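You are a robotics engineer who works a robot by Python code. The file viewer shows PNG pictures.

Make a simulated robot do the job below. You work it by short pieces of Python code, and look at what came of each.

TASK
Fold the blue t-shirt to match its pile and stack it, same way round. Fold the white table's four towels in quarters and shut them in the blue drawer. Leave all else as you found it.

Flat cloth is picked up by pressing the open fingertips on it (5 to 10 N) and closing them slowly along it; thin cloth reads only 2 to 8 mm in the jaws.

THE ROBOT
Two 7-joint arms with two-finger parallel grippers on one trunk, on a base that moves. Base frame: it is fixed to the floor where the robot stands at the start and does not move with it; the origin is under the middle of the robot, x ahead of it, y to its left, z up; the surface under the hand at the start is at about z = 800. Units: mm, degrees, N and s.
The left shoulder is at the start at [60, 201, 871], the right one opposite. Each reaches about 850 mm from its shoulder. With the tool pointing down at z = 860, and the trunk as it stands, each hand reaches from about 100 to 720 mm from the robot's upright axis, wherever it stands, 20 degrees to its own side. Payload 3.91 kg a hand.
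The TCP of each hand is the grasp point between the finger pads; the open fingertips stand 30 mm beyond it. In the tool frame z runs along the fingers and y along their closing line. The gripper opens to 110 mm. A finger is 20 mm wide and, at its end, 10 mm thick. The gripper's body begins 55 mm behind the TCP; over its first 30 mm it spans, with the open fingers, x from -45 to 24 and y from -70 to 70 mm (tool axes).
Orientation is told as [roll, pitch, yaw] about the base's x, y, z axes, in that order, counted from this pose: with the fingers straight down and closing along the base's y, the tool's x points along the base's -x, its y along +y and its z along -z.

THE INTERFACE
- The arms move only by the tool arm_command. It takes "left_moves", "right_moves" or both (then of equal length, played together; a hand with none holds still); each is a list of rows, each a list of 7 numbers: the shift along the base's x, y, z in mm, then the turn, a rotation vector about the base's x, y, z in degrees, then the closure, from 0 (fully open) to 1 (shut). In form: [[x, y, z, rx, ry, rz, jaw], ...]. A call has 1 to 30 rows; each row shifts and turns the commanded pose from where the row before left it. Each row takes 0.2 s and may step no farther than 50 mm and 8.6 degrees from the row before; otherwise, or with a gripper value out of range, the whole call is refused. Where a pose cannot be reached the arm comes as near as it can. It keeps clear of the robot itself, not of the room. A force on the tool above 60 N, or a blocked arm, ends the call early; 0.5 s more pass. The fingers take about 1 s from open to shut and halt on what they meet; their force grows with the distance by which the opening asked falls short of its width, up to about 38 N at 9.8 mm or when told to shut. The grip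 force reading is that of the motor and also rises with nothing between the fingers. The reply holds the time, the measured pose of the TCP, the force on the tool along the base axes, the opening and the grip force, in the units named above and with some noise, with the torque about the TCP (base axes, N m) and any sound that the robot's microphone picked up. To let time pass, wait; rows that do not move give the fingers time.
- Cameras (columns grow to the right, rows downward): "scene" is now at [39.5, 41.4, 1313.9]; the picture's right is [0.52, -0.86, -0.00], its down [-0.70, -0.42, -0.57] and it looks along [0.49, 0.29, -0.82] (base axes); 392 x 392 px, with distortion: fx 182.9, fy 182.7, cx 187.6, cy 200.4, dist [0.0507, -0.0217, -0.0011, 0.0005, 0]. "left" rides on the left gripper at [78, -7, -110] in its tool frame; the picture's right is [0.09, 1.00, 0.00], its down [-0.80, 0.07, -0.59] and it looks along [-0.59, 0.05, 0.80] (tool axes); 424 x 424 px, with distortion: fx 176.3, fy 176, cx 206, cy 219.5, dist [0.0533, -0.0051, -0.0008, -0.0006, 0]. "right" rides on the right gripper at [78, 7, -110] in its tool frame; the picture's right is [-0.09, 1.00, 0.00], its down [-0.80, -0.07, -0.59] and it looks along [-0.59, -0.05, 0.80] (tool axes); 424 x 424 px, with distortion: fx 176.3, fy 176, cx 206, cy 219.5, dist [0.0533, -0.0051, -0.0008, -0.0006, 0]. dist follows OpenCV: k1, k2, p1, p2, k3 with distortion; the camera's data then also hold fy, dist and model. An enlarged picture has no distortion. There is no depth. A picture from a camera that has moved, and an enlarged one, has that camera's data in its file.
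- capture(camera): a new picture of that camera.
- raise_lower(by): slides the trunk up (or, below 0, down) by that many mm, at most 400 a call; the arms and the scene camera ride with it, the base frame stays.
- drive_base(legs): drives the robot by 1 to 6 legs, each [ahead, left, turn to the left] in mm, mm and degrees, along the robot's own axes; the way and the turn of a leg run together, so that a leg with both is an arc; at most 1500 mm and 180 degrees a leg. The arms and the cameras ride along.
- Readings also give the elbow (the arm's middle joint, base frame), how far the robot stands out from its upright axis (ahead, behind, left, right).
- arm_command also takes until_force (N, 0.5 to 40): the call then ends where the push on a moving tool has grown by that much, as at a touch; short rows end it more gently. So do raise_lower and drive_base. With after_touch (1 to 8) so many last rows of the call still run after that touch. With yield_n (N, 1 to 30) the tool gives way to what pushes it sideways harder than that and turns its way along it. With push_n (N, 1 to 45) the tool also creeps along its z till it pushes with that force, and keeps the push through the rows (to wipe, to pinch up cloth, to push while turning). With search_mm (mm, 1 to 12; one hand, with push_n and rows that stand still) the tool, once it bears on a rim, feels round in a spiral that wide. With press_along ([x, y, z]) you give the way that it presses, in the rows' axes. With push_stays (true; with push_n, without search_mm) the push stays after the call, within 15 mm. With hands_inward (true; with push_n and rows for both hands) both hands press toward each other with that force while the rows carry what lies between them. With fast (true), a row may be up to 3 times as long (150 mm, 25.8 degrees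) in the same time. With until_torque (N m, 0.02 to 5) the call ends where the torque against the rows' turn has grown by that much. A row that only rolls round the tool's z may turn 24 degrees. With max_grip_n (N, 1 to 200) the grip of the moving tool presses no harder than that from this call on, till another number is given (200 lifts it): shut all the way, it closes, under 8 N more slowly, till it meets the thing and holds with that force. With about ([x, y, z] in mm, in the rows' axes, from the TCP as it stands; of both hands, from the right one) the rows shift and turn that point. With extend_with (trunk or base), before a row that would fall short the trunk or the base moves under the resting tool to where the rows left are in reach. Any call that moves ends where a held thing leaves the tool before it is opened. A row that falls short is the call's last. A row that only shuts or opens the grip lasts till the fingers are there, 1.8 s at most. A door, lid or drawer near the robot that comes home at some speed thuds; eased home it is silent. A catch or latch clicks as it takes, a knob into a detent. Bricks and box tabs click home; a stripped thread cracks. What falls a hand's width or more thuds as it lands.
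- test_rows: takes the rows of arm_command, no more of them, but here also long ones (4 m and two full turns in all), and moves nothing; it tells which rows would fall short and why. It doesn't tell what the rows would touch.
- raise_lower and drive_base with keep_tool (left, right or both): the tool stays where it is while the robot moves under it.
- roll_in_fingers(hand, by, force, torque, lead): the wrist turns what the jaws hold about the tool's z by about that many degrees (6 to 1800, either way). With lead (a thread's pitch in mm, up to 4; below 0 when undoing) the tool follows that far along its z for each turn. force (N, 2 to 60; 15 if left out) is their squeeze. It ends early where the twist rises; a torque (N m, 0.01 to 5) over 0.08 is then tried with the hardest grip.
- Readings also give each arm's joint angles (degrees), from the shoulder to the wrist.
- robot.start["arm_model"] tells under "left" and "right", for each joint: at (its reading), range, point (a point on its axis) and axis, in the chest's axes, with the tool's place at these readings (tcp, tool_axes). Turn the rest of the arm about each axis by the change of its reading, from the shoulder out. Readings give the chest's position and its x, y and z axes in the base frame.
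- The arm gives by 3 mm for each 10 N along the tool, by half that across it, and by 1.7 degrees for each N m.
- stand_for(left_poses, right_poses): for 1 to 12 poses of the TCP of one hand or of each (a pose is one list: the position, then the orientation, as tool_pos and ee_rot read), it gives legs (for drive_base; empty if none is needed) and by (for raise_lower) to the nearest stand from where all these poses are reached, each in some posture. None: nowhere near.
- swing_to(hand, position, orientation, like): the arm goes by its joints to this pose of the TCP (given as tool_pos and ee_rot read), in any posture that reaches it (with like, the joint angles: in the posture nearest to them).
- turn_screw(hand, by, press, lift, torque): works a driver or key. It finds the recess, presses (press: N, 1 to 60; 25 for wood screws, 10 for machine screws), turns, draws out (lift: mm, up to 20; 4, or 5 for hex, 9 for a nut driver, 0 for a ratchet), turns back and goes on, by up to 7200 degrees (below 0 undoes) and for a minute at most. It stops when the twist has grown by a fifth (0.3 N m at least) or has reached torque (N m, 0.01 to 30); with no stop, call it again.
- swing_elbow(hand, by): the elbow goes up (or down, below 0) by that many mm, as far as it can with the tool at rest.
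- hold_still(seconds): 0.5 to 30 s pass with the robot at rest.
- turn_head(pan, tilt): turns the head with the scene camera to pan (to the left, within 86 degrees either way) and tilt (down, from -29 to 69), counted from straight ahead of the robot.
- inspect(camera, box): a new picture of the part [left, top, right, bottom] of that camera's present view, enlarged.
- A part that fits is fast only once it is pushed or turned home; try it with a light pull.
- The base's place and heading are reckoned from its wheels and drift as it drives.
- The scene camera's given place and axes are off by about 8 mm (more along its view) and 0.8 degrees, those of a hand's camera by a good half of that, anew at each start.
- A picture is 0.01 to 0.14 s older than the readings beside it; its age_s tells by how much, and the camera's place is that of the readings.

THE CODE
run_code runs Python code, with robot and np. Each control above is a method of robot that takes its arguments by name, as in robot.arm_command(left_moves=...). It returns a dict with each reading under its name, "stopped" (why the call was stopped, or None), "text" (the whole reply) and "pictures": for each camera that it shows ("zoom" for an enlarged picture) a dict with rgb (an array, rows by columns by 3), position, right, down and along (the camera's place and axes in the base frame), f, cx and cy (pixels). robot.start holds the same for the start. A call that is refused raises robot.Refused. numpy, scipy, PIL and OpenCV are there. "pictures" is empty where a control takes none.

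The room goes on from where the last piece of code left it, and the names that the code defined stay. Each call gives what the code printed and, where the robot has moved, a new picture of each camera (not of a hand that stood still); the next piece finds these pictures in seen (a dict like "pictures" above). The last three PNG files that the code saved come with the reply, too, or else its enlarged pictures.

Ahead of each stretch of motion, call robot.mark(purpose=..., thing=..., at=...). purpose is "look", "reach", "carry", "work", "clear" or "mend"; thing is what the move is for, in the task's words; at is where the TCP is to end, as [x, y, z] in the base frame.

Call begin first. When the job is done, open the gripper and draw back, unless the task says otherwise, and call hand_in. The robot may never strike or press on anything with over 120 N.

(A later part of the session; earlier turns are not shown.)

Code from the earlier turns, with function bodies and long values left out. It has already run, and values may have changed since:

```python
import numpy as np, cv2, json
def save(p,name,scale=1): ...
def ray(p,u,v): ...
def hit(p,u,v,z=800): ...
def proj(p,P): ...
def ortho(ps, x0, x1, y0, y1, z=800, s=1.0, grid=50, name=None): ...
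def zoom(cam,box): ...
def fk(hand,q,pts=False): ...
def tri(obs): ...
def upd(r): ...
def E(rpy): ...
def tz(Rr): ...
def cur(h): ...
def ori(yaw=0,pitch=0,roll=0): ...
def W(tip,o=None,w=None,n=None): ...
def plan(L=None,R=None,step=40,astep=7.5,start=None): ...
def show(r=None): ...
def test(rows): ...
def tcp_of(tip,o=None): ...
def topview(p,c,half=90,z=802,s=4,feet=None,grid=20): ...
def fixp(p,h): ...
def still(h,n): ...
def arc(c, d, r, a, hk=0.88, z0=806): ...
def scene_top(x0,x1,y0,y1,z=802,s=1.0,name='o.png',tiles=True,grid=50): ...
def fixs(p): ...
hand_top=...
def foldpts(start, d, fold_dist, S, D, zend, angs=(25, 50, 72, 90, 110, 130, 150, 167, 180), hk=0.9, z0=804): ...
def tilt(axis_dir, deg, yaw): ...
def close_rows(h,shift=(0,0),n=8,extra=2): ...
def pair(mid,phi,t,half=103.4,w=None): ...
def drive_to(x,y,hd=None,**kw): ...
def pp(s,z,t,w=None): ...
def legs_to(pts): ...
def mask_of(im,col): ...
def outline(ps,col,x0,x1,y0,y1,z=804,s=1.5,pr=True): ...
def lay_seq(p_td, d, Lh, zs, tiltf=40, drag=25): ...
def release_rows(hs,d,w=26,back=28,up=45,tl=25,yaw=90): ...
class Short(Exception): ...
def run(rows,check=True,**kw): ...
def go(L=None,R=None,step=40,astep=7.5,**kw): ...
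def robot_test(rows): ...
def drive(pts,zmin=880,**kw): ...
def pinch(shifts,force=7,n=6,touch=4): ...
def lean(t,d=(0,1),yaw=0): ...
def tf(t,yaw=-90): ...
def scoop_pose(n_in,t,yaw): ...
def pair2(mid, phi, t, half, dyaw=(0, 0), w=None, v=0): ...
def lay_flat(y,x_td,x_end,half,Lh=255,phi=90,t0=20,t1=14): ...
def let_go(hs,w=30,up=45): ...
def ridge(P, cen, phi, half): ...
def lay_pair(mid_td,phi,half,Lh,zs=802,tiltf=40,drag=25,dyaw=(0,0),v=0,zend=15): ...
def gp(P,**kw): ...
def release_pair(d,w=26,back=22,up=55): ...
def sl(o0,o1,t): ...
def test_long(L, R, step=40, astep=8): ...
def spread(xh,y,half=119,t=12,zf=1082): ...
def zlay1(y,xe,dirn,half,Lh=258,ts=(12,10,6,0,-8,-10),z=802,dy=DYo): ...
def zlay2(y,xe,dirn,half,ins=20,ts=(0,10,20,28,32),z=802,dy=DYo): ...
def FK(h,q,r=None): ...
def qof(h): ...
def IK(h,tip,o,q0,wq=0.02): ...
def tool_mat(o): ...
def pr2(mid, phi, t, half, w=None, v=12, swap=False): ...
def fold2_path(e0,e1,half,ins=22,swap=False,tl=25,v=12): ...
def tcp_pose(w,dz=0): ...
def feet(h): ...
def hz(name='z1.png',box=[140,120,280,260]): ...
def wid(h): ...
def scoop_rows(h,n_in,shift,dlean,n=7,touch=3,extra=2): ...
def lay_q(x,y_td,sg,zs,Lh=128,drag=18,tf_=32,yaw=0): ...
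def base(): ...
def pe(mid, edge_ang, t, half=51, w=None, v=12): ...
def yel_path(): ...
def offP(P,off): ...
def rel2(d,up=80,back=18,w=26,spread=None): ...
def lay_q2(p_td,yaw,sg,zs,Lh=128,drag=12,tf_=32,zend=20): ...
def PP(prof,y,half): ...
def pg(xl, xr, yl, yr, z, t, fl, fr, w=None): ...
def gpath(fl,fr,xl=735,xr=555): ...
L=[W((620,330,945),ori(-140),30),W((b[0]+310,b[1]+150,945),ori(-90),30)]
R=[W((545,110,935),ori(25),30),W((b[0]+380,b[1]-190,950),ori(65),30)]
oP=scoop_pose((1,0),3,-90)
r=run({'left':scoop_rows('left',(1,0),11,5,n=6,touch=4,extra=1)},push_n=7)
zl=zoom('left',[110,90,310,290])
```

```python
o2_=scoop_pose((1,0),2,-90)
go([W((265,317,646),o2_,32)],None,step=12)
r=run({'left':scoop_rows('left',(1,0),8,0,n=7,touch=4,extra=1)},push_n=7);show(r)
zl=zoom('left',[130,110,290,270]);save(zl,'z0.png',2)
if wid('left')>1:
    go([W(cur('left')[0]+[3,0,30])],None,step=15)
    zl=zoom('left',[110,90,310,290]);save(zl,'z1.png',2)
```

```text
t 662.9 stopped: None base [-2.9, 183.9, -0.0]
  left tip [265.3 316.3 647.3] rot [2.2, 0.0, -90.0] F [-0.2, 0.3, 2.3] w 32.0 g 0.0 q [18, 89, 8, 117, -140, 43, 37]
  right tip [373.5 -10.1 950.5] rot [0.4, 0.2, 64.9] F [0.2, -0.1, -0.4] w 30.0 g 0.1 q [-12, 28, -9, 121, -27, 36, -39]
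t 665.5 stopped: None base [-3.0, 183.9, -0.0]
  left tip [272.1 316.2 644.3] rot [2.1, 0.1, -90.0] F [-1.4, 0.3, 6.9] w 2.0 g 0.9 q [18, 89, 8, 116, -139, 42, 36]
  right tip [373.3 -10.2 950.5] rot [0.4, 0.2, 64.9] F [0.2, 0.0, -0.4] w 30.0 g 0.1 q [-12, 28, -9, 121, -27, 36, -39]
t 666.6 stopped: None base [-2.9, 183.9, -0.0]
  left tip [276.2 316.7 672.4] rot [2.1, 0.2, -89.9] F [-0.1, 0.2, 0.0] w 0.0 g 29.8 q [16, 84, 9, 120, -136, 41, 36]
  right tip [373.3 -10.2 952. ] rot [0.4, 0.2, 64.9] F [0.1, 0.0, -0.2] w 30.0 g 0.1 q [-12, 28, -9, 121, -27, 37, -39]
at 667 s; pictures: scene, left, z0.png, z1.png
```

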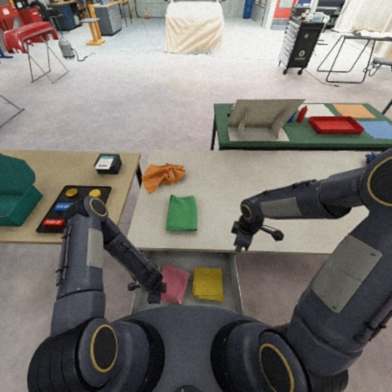

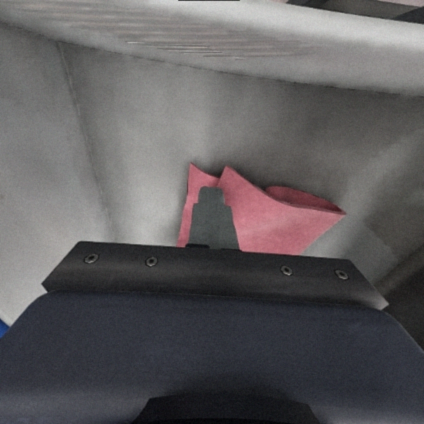

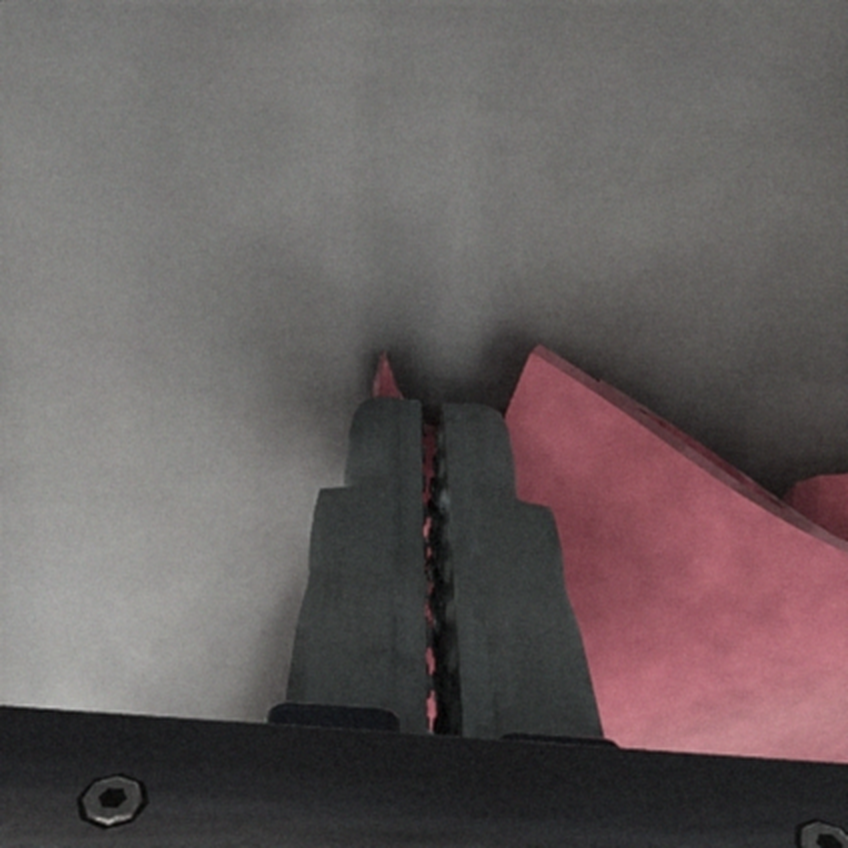

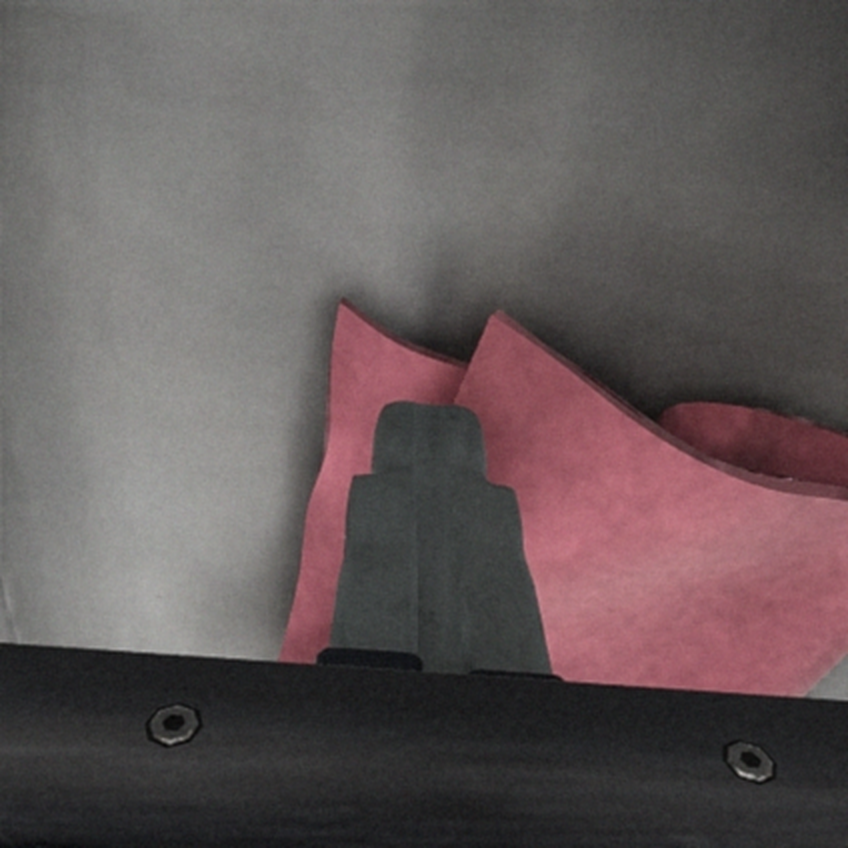

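```python
robot.mark(purpose='mend',thing='pink towel: pinch the top corner',at=[313,308,685])
oV=ori(-100)
go([W((298,311,682),oV,34,n=2),W((313,308,672),oV,34,n=2)],None,step=15)
hand_top((310,305),None,half=60,z=655,s=5,fl=[(313,308,80,34)])
```

```text
t 667.8 stopped: None base [-3.0, 183.9, -0.0]
  left tip [313.  307.8 672.1] rot [-0.1, 0.0, -100.0] F [-0.1, 0.2, 0.3] w 34.0 g 0.0 q [7, 81, 4, 113, -123, 29, 20]
  right tip [373.4 -10.4 951.9] rot [0.4, 0.2, 64.9] F [0.1, -0.1, -0.1] w 30.0 g 0.1 q [-12, 28, -9, 121, -27, 37, -39]
at 668 s; pictures: scene, left, o1.png
```

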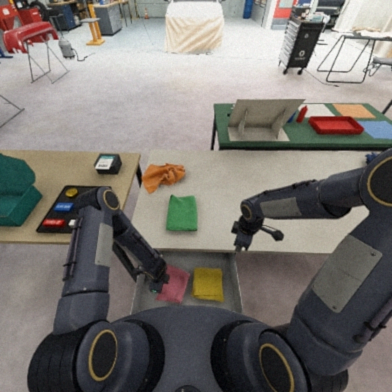

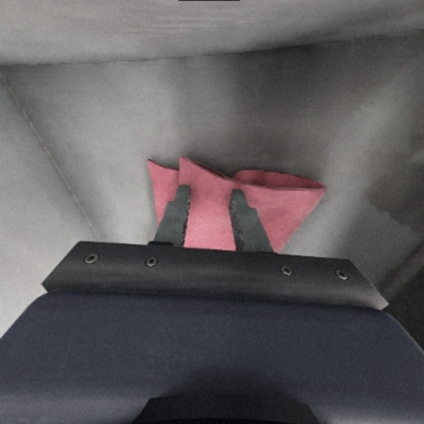

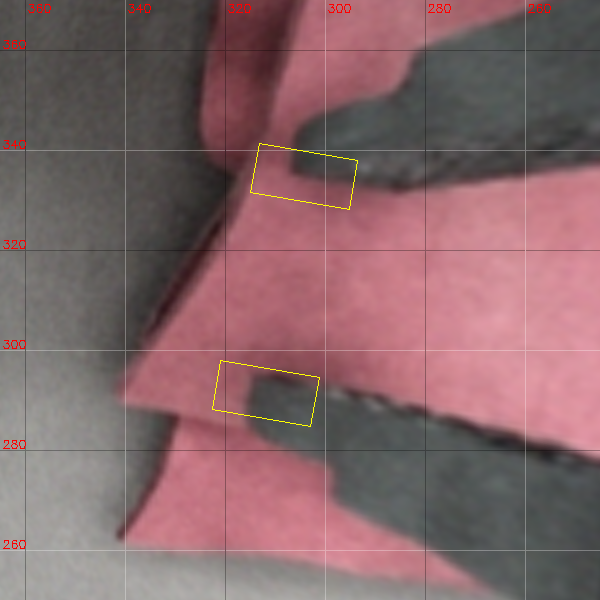

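```python
go([W((314,307,656),oV,34)],None,step=10)
rows={'left':still('left',4)+close_rows('left',(-1.5,-9),n=8,extra=2)}
r=run(rows,push_n=7);show(r)
zl=zoom('left',[130,110,290,270]);save(zl,'z0.png',2)
if wid('left')>1:
    go([W(cur('left')[0]+[0,0,45])],None,step=15)
    zl=zoom('left',[90,70,330,310]);save(zl,'z1.png',2)
```

```text
t 668.7 stopped: None base [-2.9, 183.9, -0.0]
  left tip [314.2 307.5 656.9] rot [0.1, 0.0, -100.0] F [0.2, -0.2, 1.8] w 34.0 g 0.1 q [8, 84, 4, 111, -124, 29, 20]
  right tip [373.3 -10.4 952. ] rot [0.4, 0.1, 64.9] F [0.2, 0.0, -0.1] w 30.0 g 0.0 q [-12, 28, -9, 121, -27, 37, -39]
t 671.6 stopped: None base [-3.0, 183.9, -0.0]
  left tip [312.7 298.6 653.7] rot [0.2, 0.0, -100.0] F [0.0, 1.8, 6.7] w 5.5 g 9.9 q [7, 85, 5, 110, -124, 30, 20]
  right tip [373.3 -10.3 951.9] rot [0.4, 0.2, 64.9] F [0.3, 0.1, -0.3] w 30.0 g 0.0 q [-12, 28, -9, 121, -27, 37, -39]
t 672.7 stopped: None base [-2.9, 183.9, -0.0]
  left tip [312.3 298.1 697.3] rot [0.1, 0.0, -100.1] F [0.1, 0.0, -0.2] w 5.2 g 8.4 q [5, 78, 6, 116, -119, 30, 19]
  right tip [373.3 -10.5 953.4] rot [0.4, 0.2, 64.9] F [0.0, 0.2, -0.2] w 30.0 g 0.0 q [-12, 28, -9, 121, -27, 37, -39]
at 673 s; pictures: scene, left, z0.png, z1.png
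```

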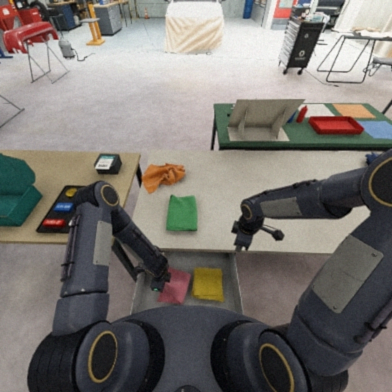

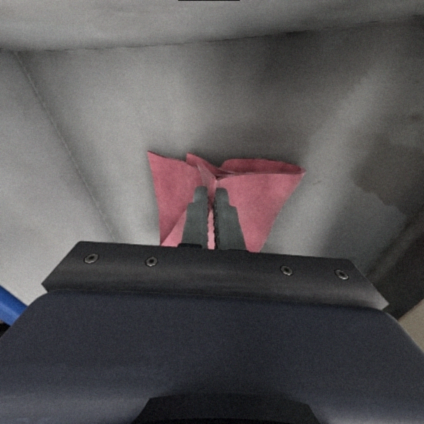

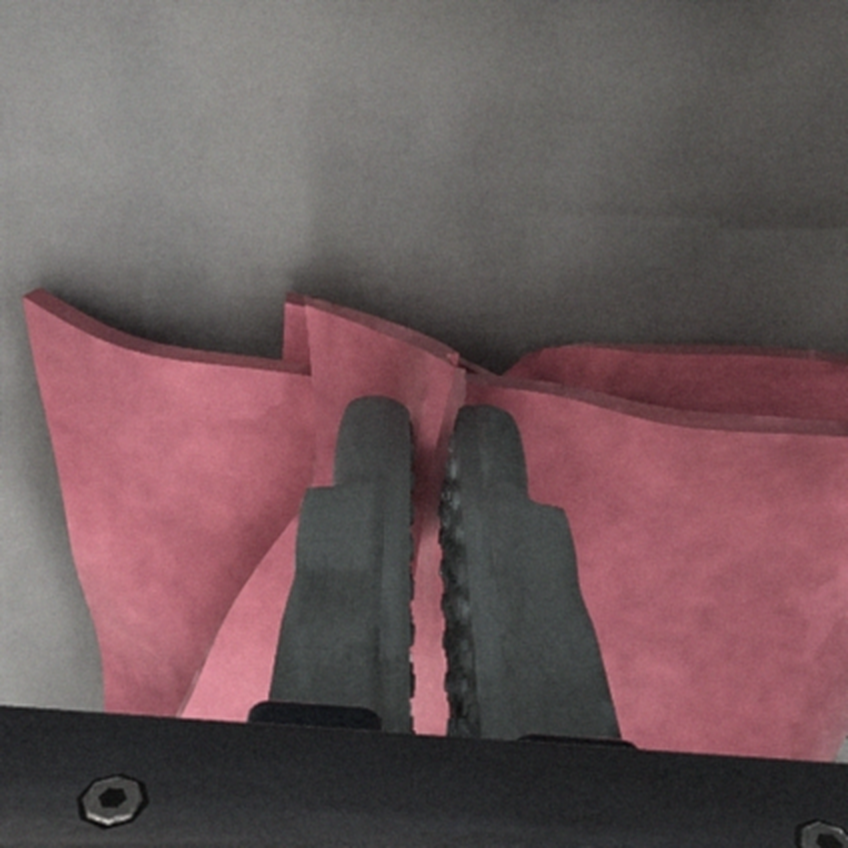

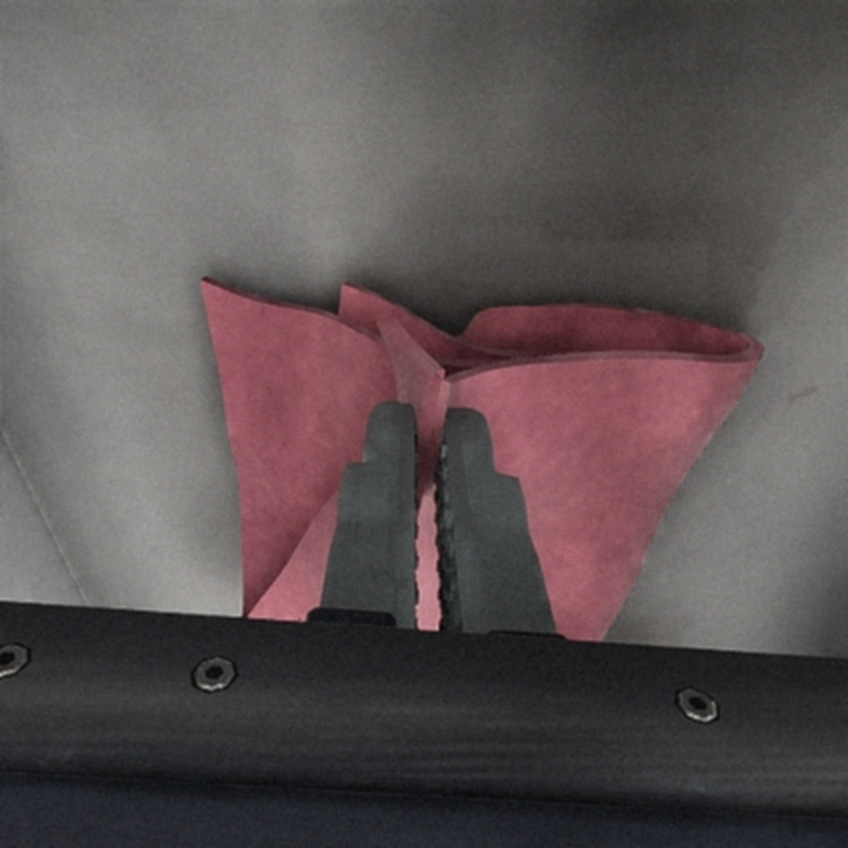

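```python
robot.mark(purpose='mend',thing='pink towel: lift it out to refold',at=[490,330,1265])
L=[W((318,292,800),ori(-100)),W((330,295,930),tf(4,-95)),W((365,305,1070),tf(12,-85)),W((420,325,1200),tf(22,-70)),W((510,330,1245),tf(30,-55))]
R=[W(None),W(None),W(None),W((355,60,915),ori(80),50),W((332,170,800),ori(90),70)]
go(L,R,step=35,astep=7)
z1=zoom('scene',[100,110,220,230]);save(z1,'z1.png',2)
hand_top(None,(320,110),half=130,z=650,s=3)
```

```text
t 678.2 stopped: None base [-3.0, 183.9, -0.0]
  left tip [ 510.4  330.4 1244.3] rot [25.0, -16.7, -59.0] F [-0.5, 2.0, 0.2] w 5.0 g 7.9 q [-2, 12, 27, 91, -40, 63, -19]
  right tip [332.4 170.6 801. ] rot [0.2, 0.2, 90.0] F [0.0, 0.1, -0.4] w 70.0 g 0.0 q [-36, 66, -10, 114, -37, 14, -22]
at 679 s; pictures: scene, right, left, z1.png, o1.png
```

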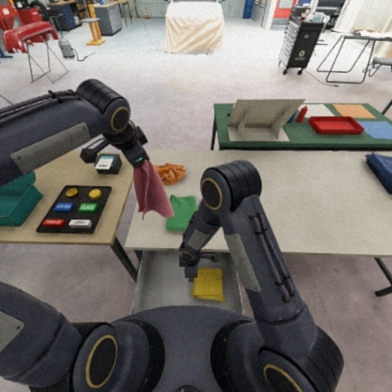

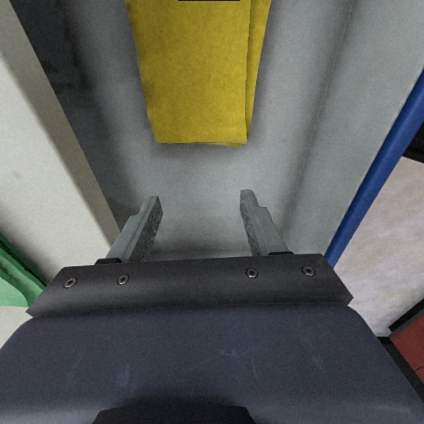

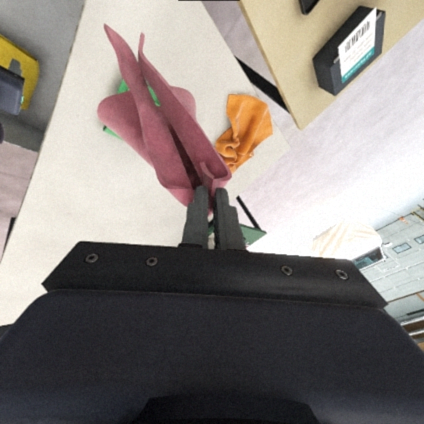

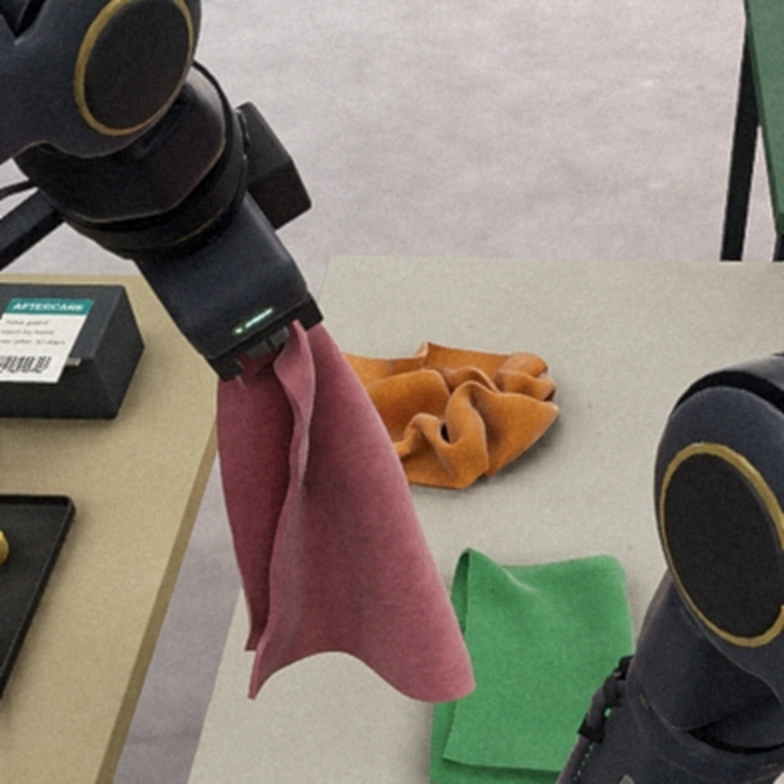

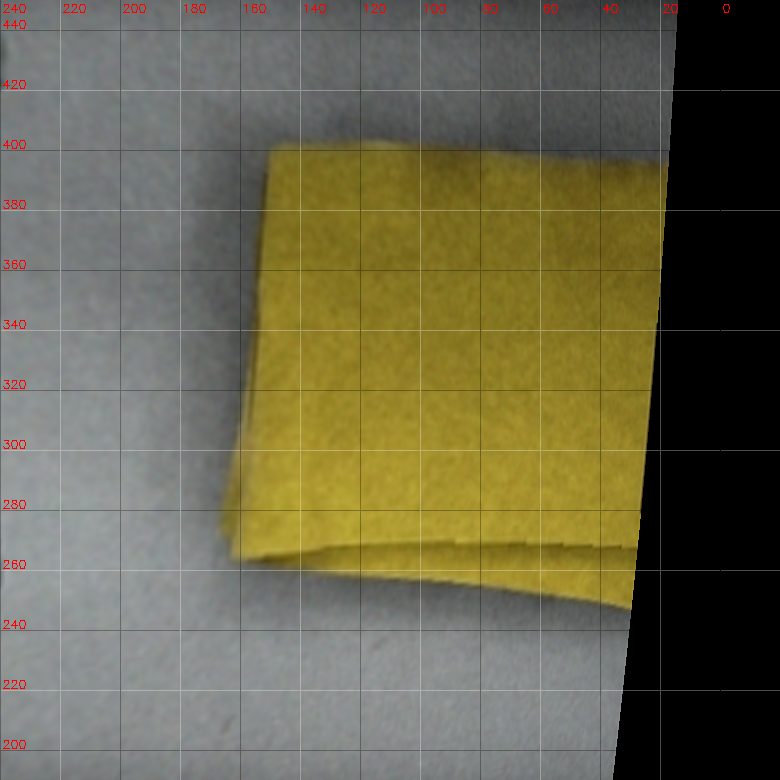

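```python
robot.mark(purpose='work',thing='yellow towel: slide it aside in the drawer',at=[333,130,675])
go(None,[W((333,182,700),ori(90),70),W((333,180,645),ori(90),70,n=3),W((333,131,645),ori(90),70,n=5),W((333,142,655),ori(90),70),W((335,140,760),ori(88),60)],step=35)
hand_top(None,(320,70),half=130,z=650,s=3)
scene_top(200,450,-60,410,z=650,s=2)
```

```text
t 683.0 stopped: None base [-3.0, 183.9, -0.0]
  left tip [ 510.4  330.3 1244.3] rot [25.0, -16.7, -59.0] F [-0.3, 1.9, 0.2] w 5.0 g 8.3 q [-2, 12, 27, 91, -40, 63, -19]
  right tip [335.4 139.2 759.5] rot [-0.2, -0.2, 88.0] F [0.1, 0.3, -0.2] w 60.0 g 0.2 q [-34, 72, -15, 114, -38, 5, -22]
at 684 s; pictures: scene, right, o1.png, o.png
```

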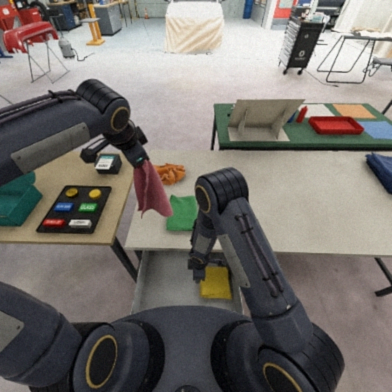

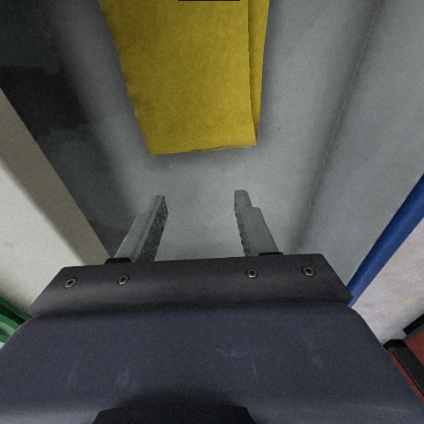

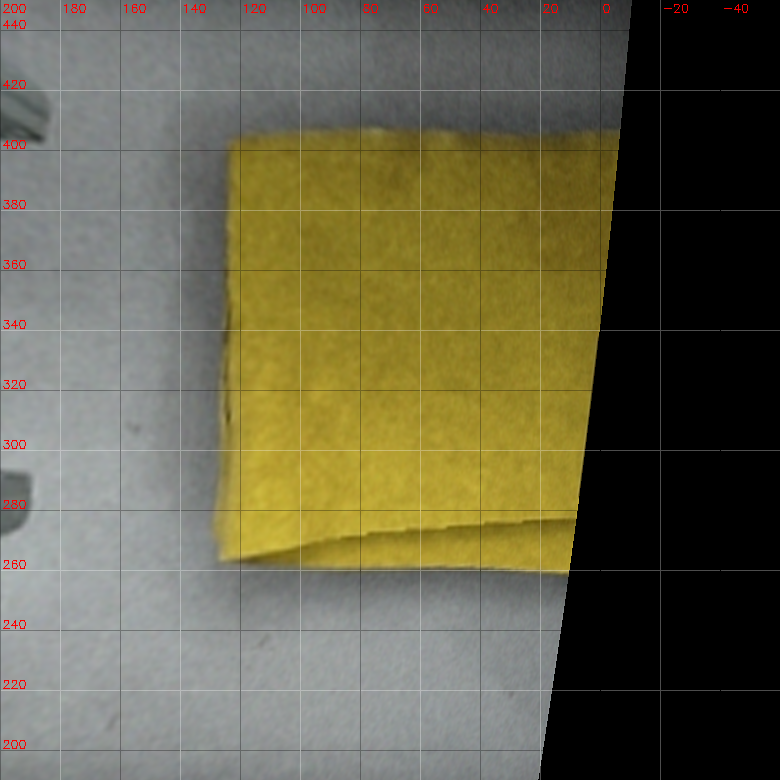

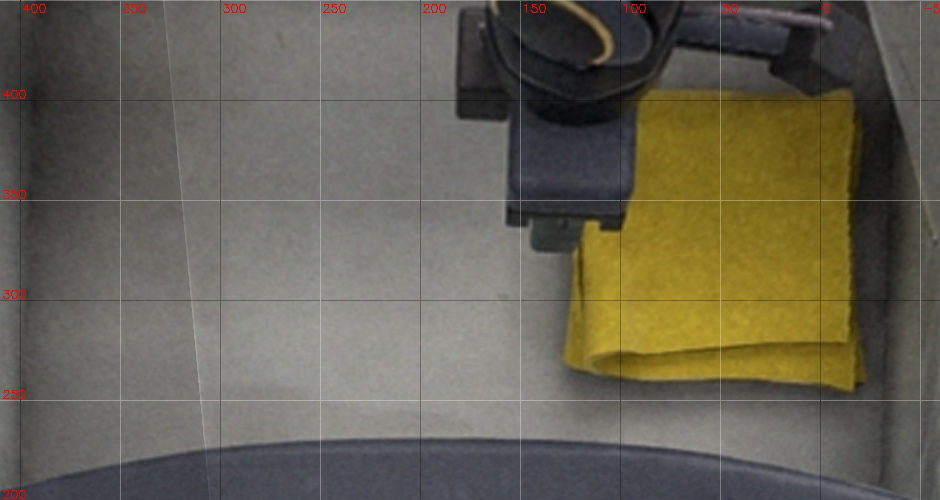

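```python
robot.mark(purpose='mend',thing='pink towel: second corner',at=[620,-170,1030])
b=base()
L=[W((530,305,1244),tf(30,-55)),W((b[0]+600,b[1]+30,1240),tf(32,-50))]
R=[W((345,110,880),ori(65),45),W((b[0]+450,b[1]-110,985),tf(30,25),36)]
go(L,R,step=35,astep=7.5)
drive([(140,-160,0)])
z1=zoom('scene',[140,140,240,240]);save(z1,'z1.png',2)
z2=zoom('left',[60,0,280,220]);save(z2,'z2.png',2)
z3=robot.capture(camera='right')['pictures']['right'];save(z3,'z3.png',2)
```

```text
t 687.0 stopped: None base [-3.0, 183.9, -0.0]
  left tip [ 596.8  213.3 1240. ] rot [25.9, -20.0, -54.6] F [-0.5, 2.1, 0.3] w 5.0 g 8.4 q [-17, 35, 26, 69, -53, 69, -3]
  right tip [446.4  74.2 984.8] rot [-13.6, -26.9, 28.4] F [0.2, -0.5, -0.9] w 37.0 g 0.1 q [-59, 40, -47, 127, -19, 2, 13]
t 689.8 stopped: None base [140.3, -161.6, -0.3]
  left tip [ 743.3 -131.4 1240.1] rot [25.9, -20.0, -54.6] F [-0.5, 2.4, 0.5] w 5.0 g 8.7 q [-17, 35, 26, 69, -53, 69, -3]
  right tip [ 592.9 -270.1  984.4] rot [-13.6, -26.9, 28.4] F [0.2, -0.4, -0.5] w 37.0 g 0.0 q [-59, 40, -47, 127, -19, 2, 14]
at 691 s; pictures: scene, right, left, z1.png, z2.png, z3.png
```

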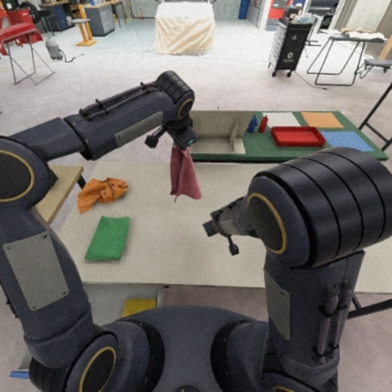

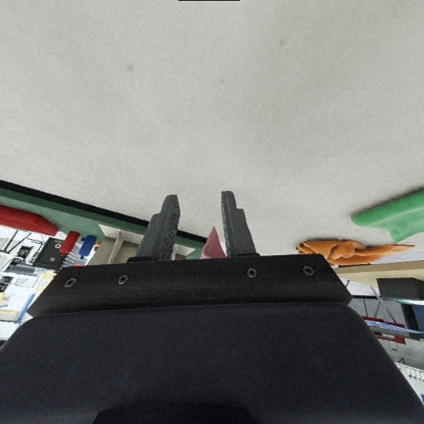

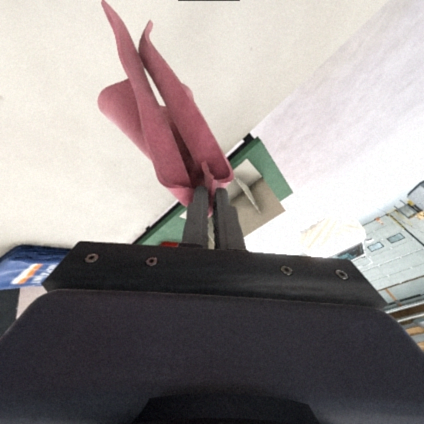

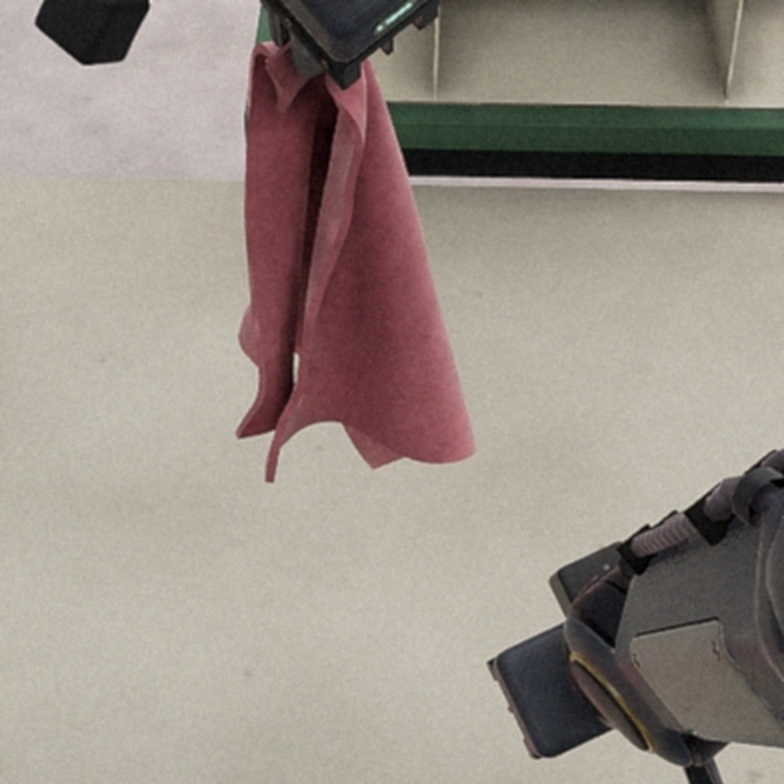

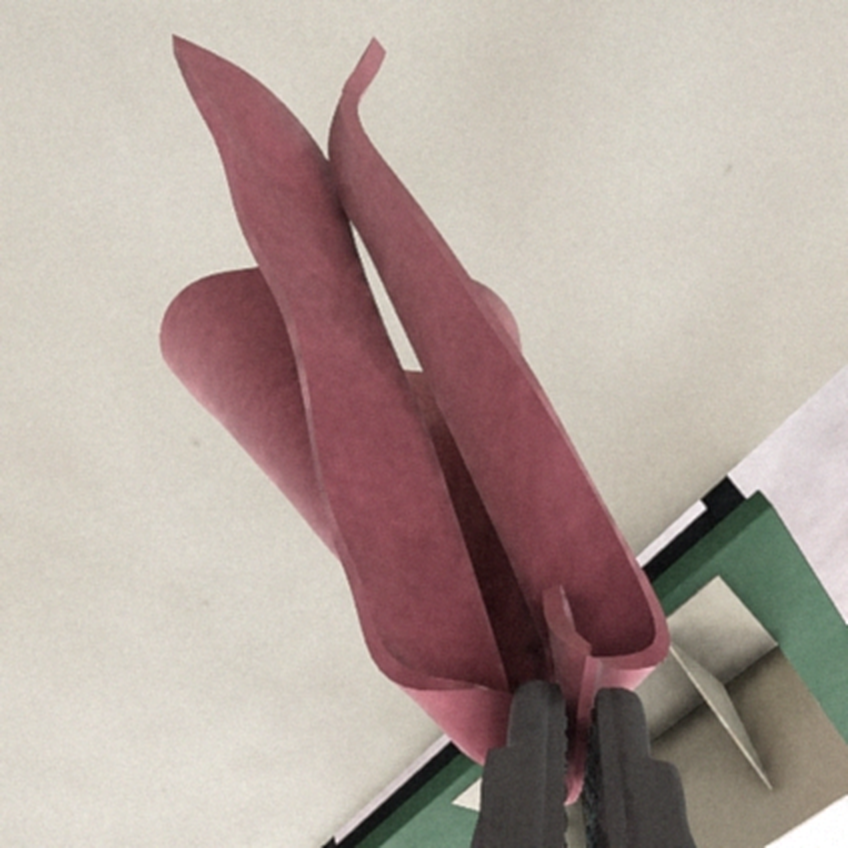

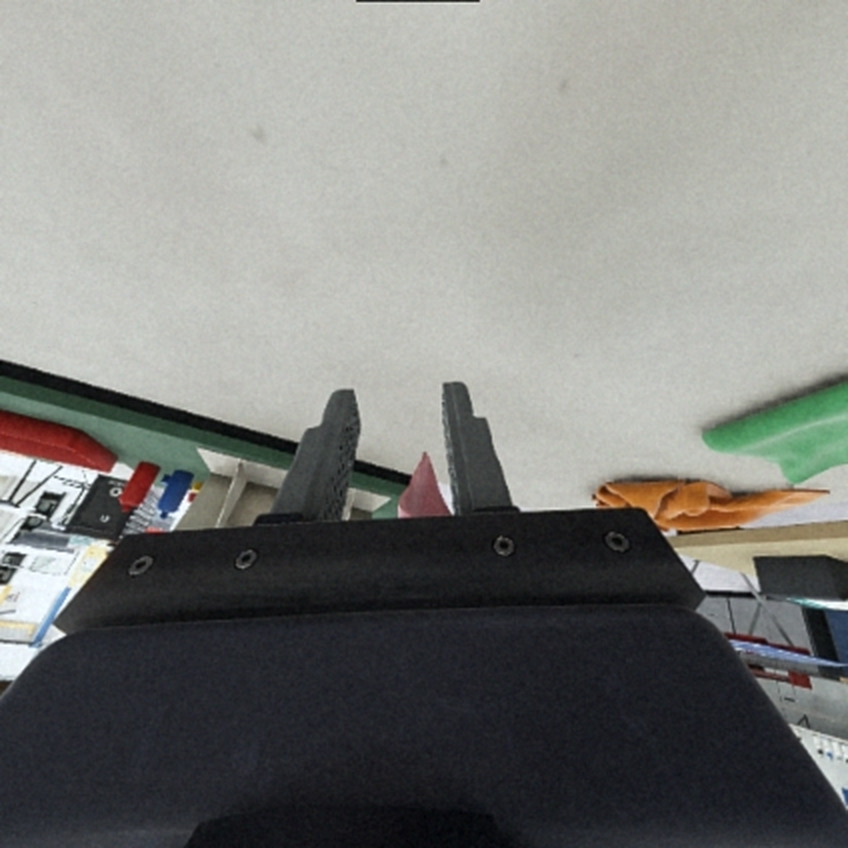

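```python
a=fixs(z1);c=fixp(z2,'left')
print('C1',tri([(a,270/2,482/2),(c,175/2,37/2)]))
print('C2',tri([(a,238/2,436/2),(c,378/2,43/2)]))
for (u,v) in [(278,425),(297,385),(305,310),(285,445),(315,423)]:
    pts=[hit(a,u/2,v/2,z) for z in (970,990,1010,1030,1050,1080,1110)]
    print((u,v),[ (int(p[0]),int(p[1]),int(p[2]),*np.round(proj(c,p)[0]*2).astype(int).tolist()) for p in pts])
```

```text
C1 (array([ 671.6, -110.9, 1032.1]), [array([-0.1,  0.1]), array([-0.1,  0.4])])
C2 (array([ 719.7,  -81.2, 1011. ]), [array([-8.6,  1.3]), array([-6.5, 17.7])])
(278, 425) [(766, -108, 970, 393, 224), (748, -109, 990, 368, 211), (730, -111, 1010, 338, 196), (712, -113, 1030, 302, 177), (694, -115, 1050, 258, 155), (667, -117, 1080, 170, 110), (640, -120, 1110, 37, 42)]
(297, 385) [(798, -118, 970, 434, 302), (779, -119, 990, 413, 294), (760, -121, 1010, 389, 285), (741, -122, 1030, 360, 274), (722, -123, 1050, 325, 260), (694, -126, 1080, 256, 233), (665, -128, 1110, 156, 194)]
(305, 310) [(863, -121, 970, 520, 398), (842, -122, 990, 505, 394), (821, -124, 1010, 489, 390), (800, -125, 1030, 469, 386), (779, -126, 1050, 446, 381), (747, -128, 1080, 401, 371), (716, -130, 1110, 340, 357)]
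(285, 445) [(750, -112, 970, 355, 202), (733, -114, 990, 327, 188), (715, -116, 1010, 294, 171), (698, -117, 1030, 254, 150), (681, -119, 1050, 204, 124), (654, -121, 1080, 104, 72), (628, -123, 1110, -51, -7)]
(315, 423) [(767, -129, 970, 365, 273), (749, -130, 990, 339, 263), (731, -131, 1010, 309, 251), (713, -133, 1030, 273, 237), (695, -134, 1050, 229, 220), (668, -135, 1080, 141, 185), (642, -137, 1110, 11, 134)]
at 691 s; pictures: none, as the robot has not moved
```

```python
pl0,ol0=cur('left')
go([W(pl0+[0,-45,-25]),W(pl0+[0,-70,-40])],[W((620,-205,1005),tf(50,3),34),W((655,-180,1018),tf(60,-8),34)],step=25,astep=6)
z4=zoom('right',[150,120,270,240]);save(z4,'z4.png',2)
z3=zoom('left',[60,0,200,140]);save(z3,'z3.png',2)
```

```text
t 696.0 stopped: None base [140.3, -161.7, -0.3]
  left tip [ 742.8 -200.7 1201. ] rot [25.9, -19.9, -54.6] F [-0.6, 1.8, 0.0] w 5.0 g 8.1 q [-24, 43, 24, 67, -56, 68, 5]
  right tip [ 655.1 -179.7 1019.9] rot [13.6, -59.0, -15.9] F [0.1, -0.5, -1.6] w 34.0 g 0.1 q [-80, 68, -56, 123, 20, -23, 39]
at 697 s; pictures: scene, right, left, z4.png, z3.png
```

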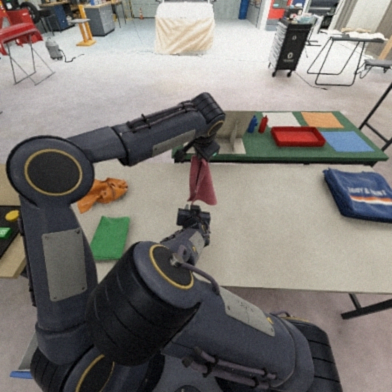

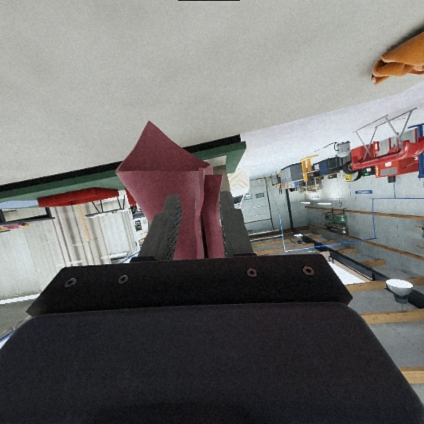

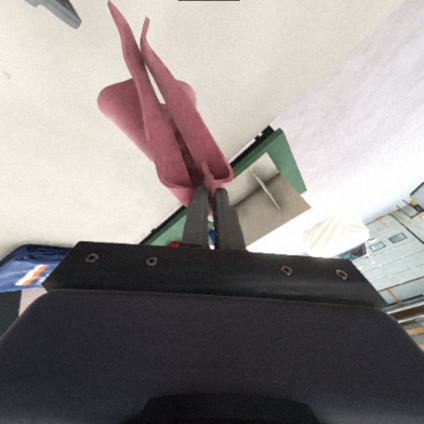

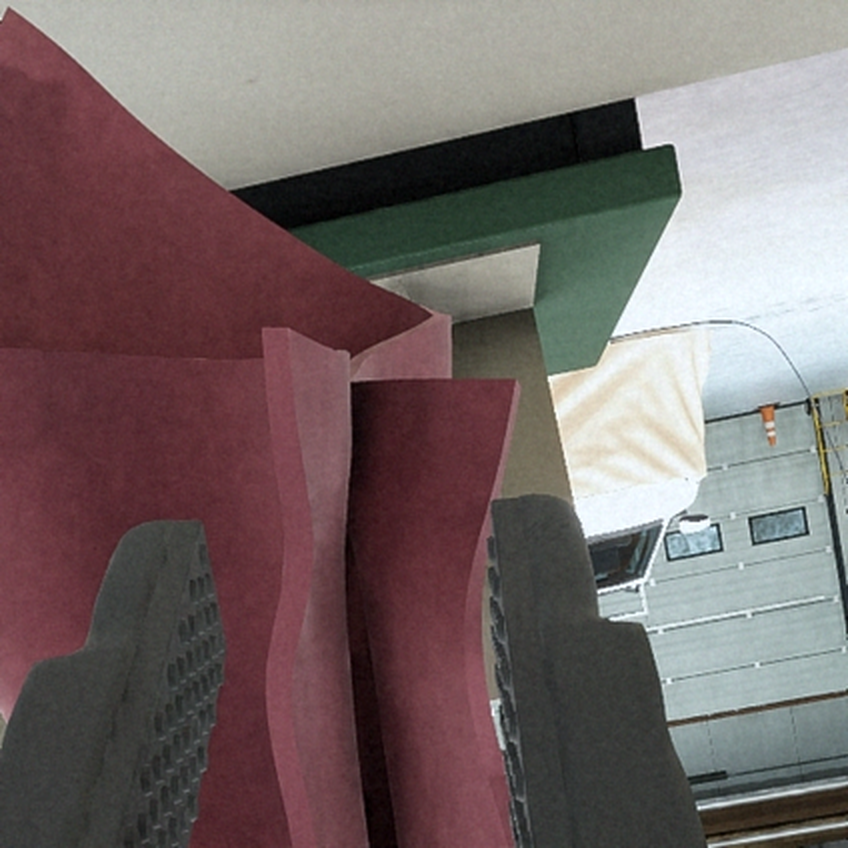

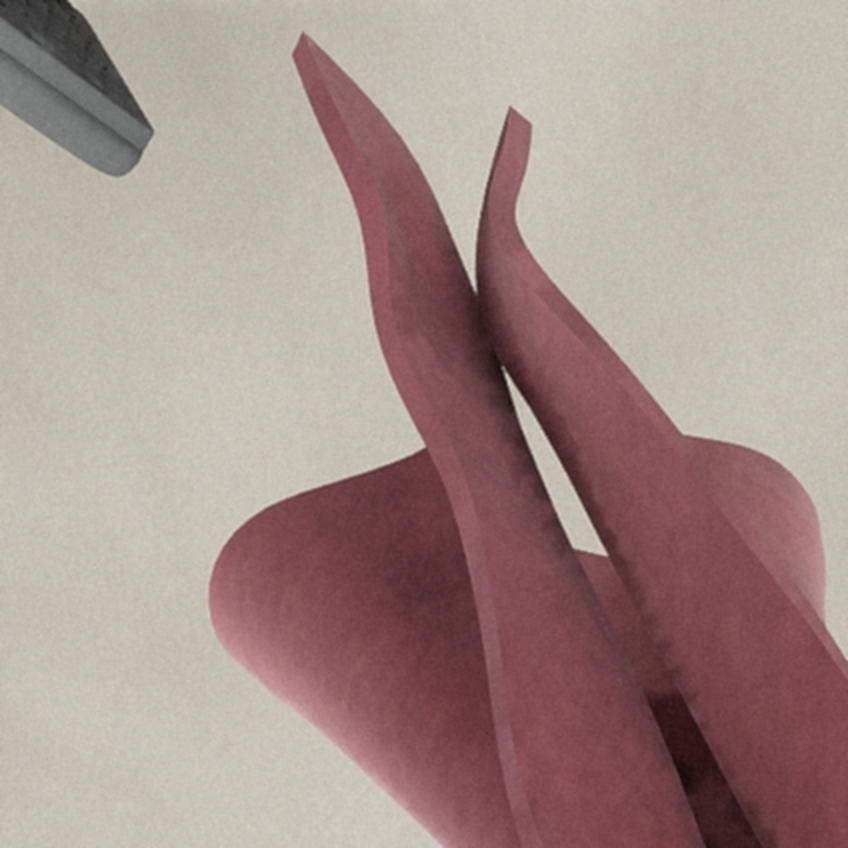

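```python
b2=fixp(z4,'right');c2=fixp(z3,'left')
p,o=cur('right')
for s in (1,-1):
    f=p+o.apply([0,s*22,0]);print('finger',f.round(1),(proj(c2,f)[0]*2).round(),(proj(b2,f)[0]*2).round())
C1=tri([(b2,277/2,328/2),(c2,300/2,42/2)]);C2=tri([(b2,516/2,380/2),(c2,520/2,115/2)])
print(C1,C2)
print('in tool',o.inv().apply(C1[0]-p).round(1),o.inv().apply(C2[0]-p).round(1))
print('bottom end of flap',tri([(b2,348/2,352/2),(c2,470/2,280/2)]))
print('edge',tri([(b2,297/2,560/2),(c2,375/2,240/2)]))
```

```text
finger [ 656.7 -157.9 1022.5] [ 269. -155.] [530. 565.]
finger [ 653.5 -201.4 1017.2] [110. 127.] [187. 591.]
(array([ 674.5, -181.4,  983.1]), [array([18. , -4.8]), array([-9.4, 12.9])]) (array([ 704.5, -155.9,  993.5]), [array([-2.2,  0.6]), array([ 1.1, -2.1])])
in tool [-21.7  -4.8 -35.2] [ -1.5  23.9 -55.9]
bottom end of flap (array([ 714.3, -183.3,  981.6]), [array([-2.9,  0.9]), array([ 1.5, -2.3])])
edge (array([ 688.6, -190.1, 1014.9]), [array([10.1, -3. ]), array([-6.2,  7.3])])
at 697 s; pictures: none, as the robot has not moved
```

```python
t1=p+o.apply([-7,-6,-50])
go(None,[W(t1,None,28,n=3),W(t1+[0.7,1,0],None,14),W(t1+[1.4,2,0],None,0),W(None,None,0)],step=30,astep=6)
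z4=zoom('right',[150,120,270,240]);save(z4,'z4.png',2)
z3=zoom('left',[60,0,200,140]);save(z3,'z3.png',2)
```

```text
t 700.4 stopped: None base [140.3, -161.7, -0.3]
  left tip [ 742.7 -200.6 1201.3] rot [25.9, -20.0, -54.6] F [-0.6, 1.9, 0.5] w 5.0 g 8.2 q [-24, 43, 24, 67, -56, 68, 5]
  right tip [ 695.5 -182.9  987.7] rot [13.1, -58.9, -15.1] F [-0.2, -1.0, -1.3] w 2.8 g 38.3 q [-71, 72, -53, 116, 18, -26, 40]
at 701 s; pictures: scene, right, z4.png, z3.png
```

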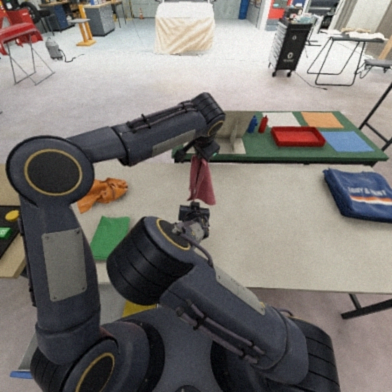

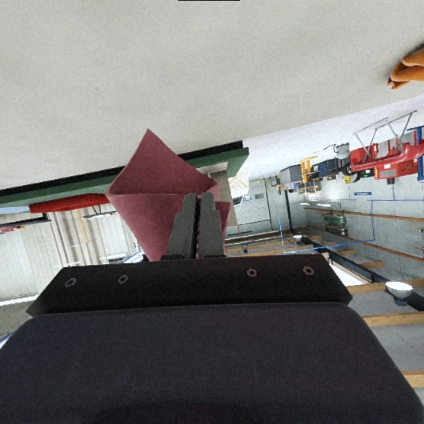

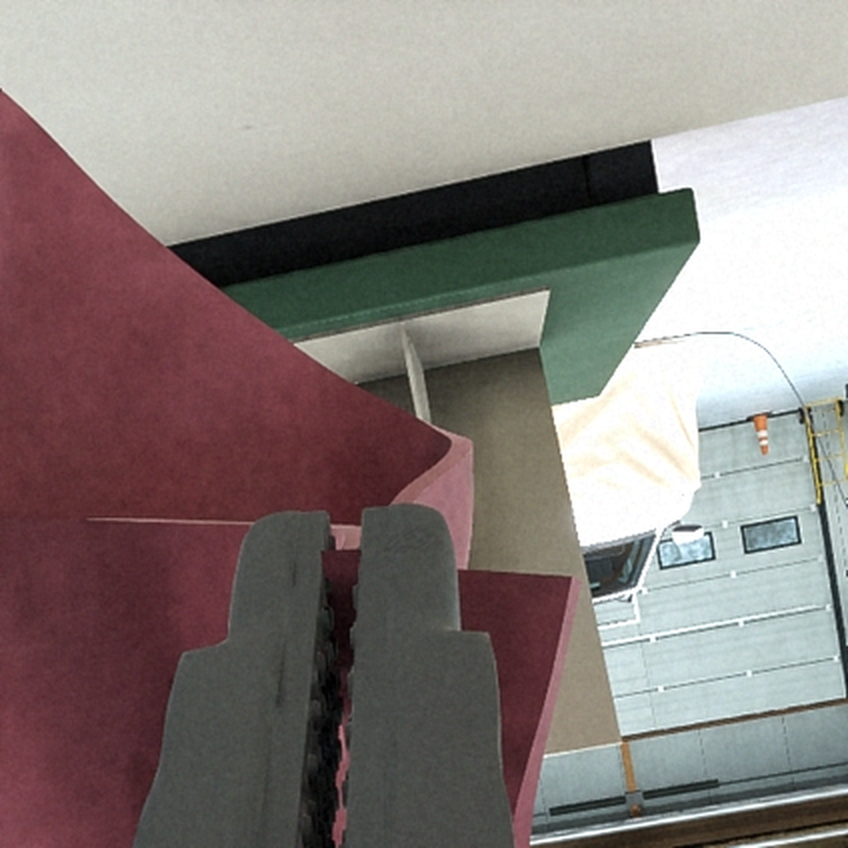

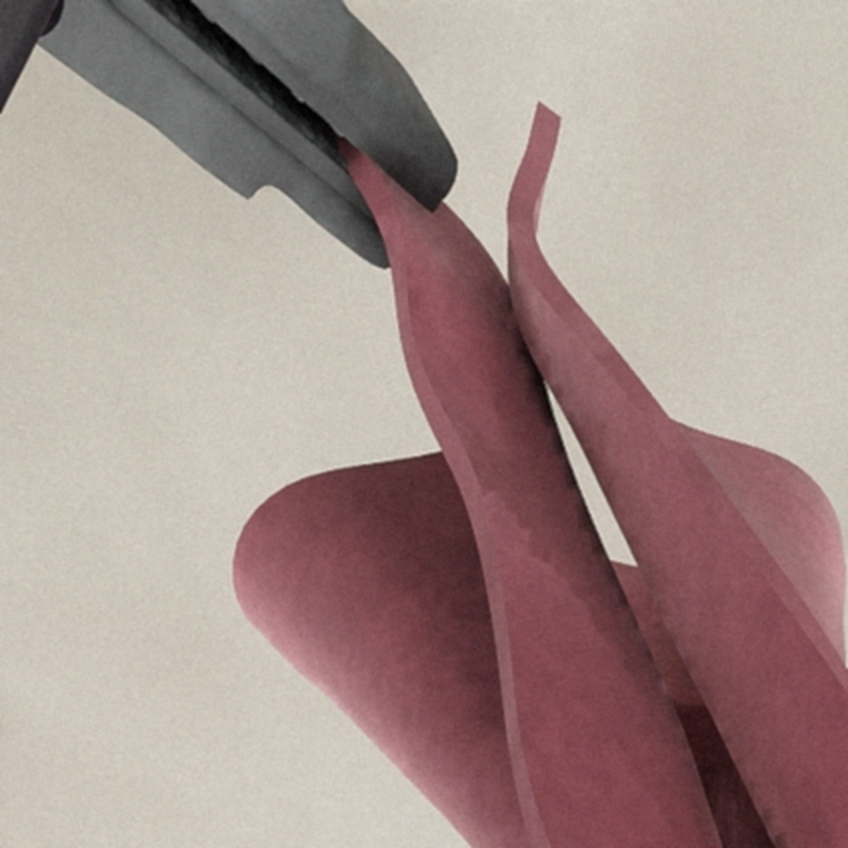

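```python
robot.mark(purpose='mend',thing='pink towel: spread',at=[535,-165,1110])
DYp=(-150,0)
def spread2(xh,y,half,t,zf,dy,zs=(1196,1176,1130)):
    pl,ol=cur('left');pr,orr=cur('right');F=pair2((xh,y,zf),90,t,half,dy);L=[];R=[]
    for th,f,z,k in ((25,.27,zs[0],.95),(50,.55,zs[1],.97),(74,.82,zs[2],1),(90,1,zf,1)):
        l=np.array([pl[0]+(xh-pl[0])*f,pl[1]+(y+half-pl[1])*f,z]);r=l+2*half*k*np.array([0,-np.sin(np.radians(th)),-np.cos(np.radians(th))])+[-40*(1-f),0,0]
        L.append(W(l,sl(ol,F[0]['o'],f)));R.append(W(r,sl(orr,F[1]['o'],f)))
    return L,R
L,R=spread2(540,-165,119,12,1095,DYp)
print([np.linalg.norm(a_['tip']-b_['tip']).round() for a_,b_ in zip(L,R)])
go(L,R,step=35,astep=7)
z1=zoom('scene',[110,170,290,350]);save(z1,'z1.png',2)
hz('z2.png',[110,80,310,280])
```

```text
[np.float64(228.0), np.float64(232.0), np.float64(238.0), np.float64(238.0)]
t 705.2 stopped: None base [140.3, -161.7, -0.3]
  left tip [ 540.   -46.7 1095.4] rot [10.5, -6.1, -60.6] F [-0.2, 1.1, 0.1] w 5.0 g 8.2 q [-2, 14, 28, 115, -36, 57, -12]
  right tip [ 539.9 -283.7 1095. ] rot [-12.0, -0.3, 89.8] F [0.7, -0.2, -0.6] w 2.5 g 38.0 q [-6, 13, 21, 115, -34, 56, -44]
at 706 s; pictures: scene, right, left, z1.png, z2.png
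```

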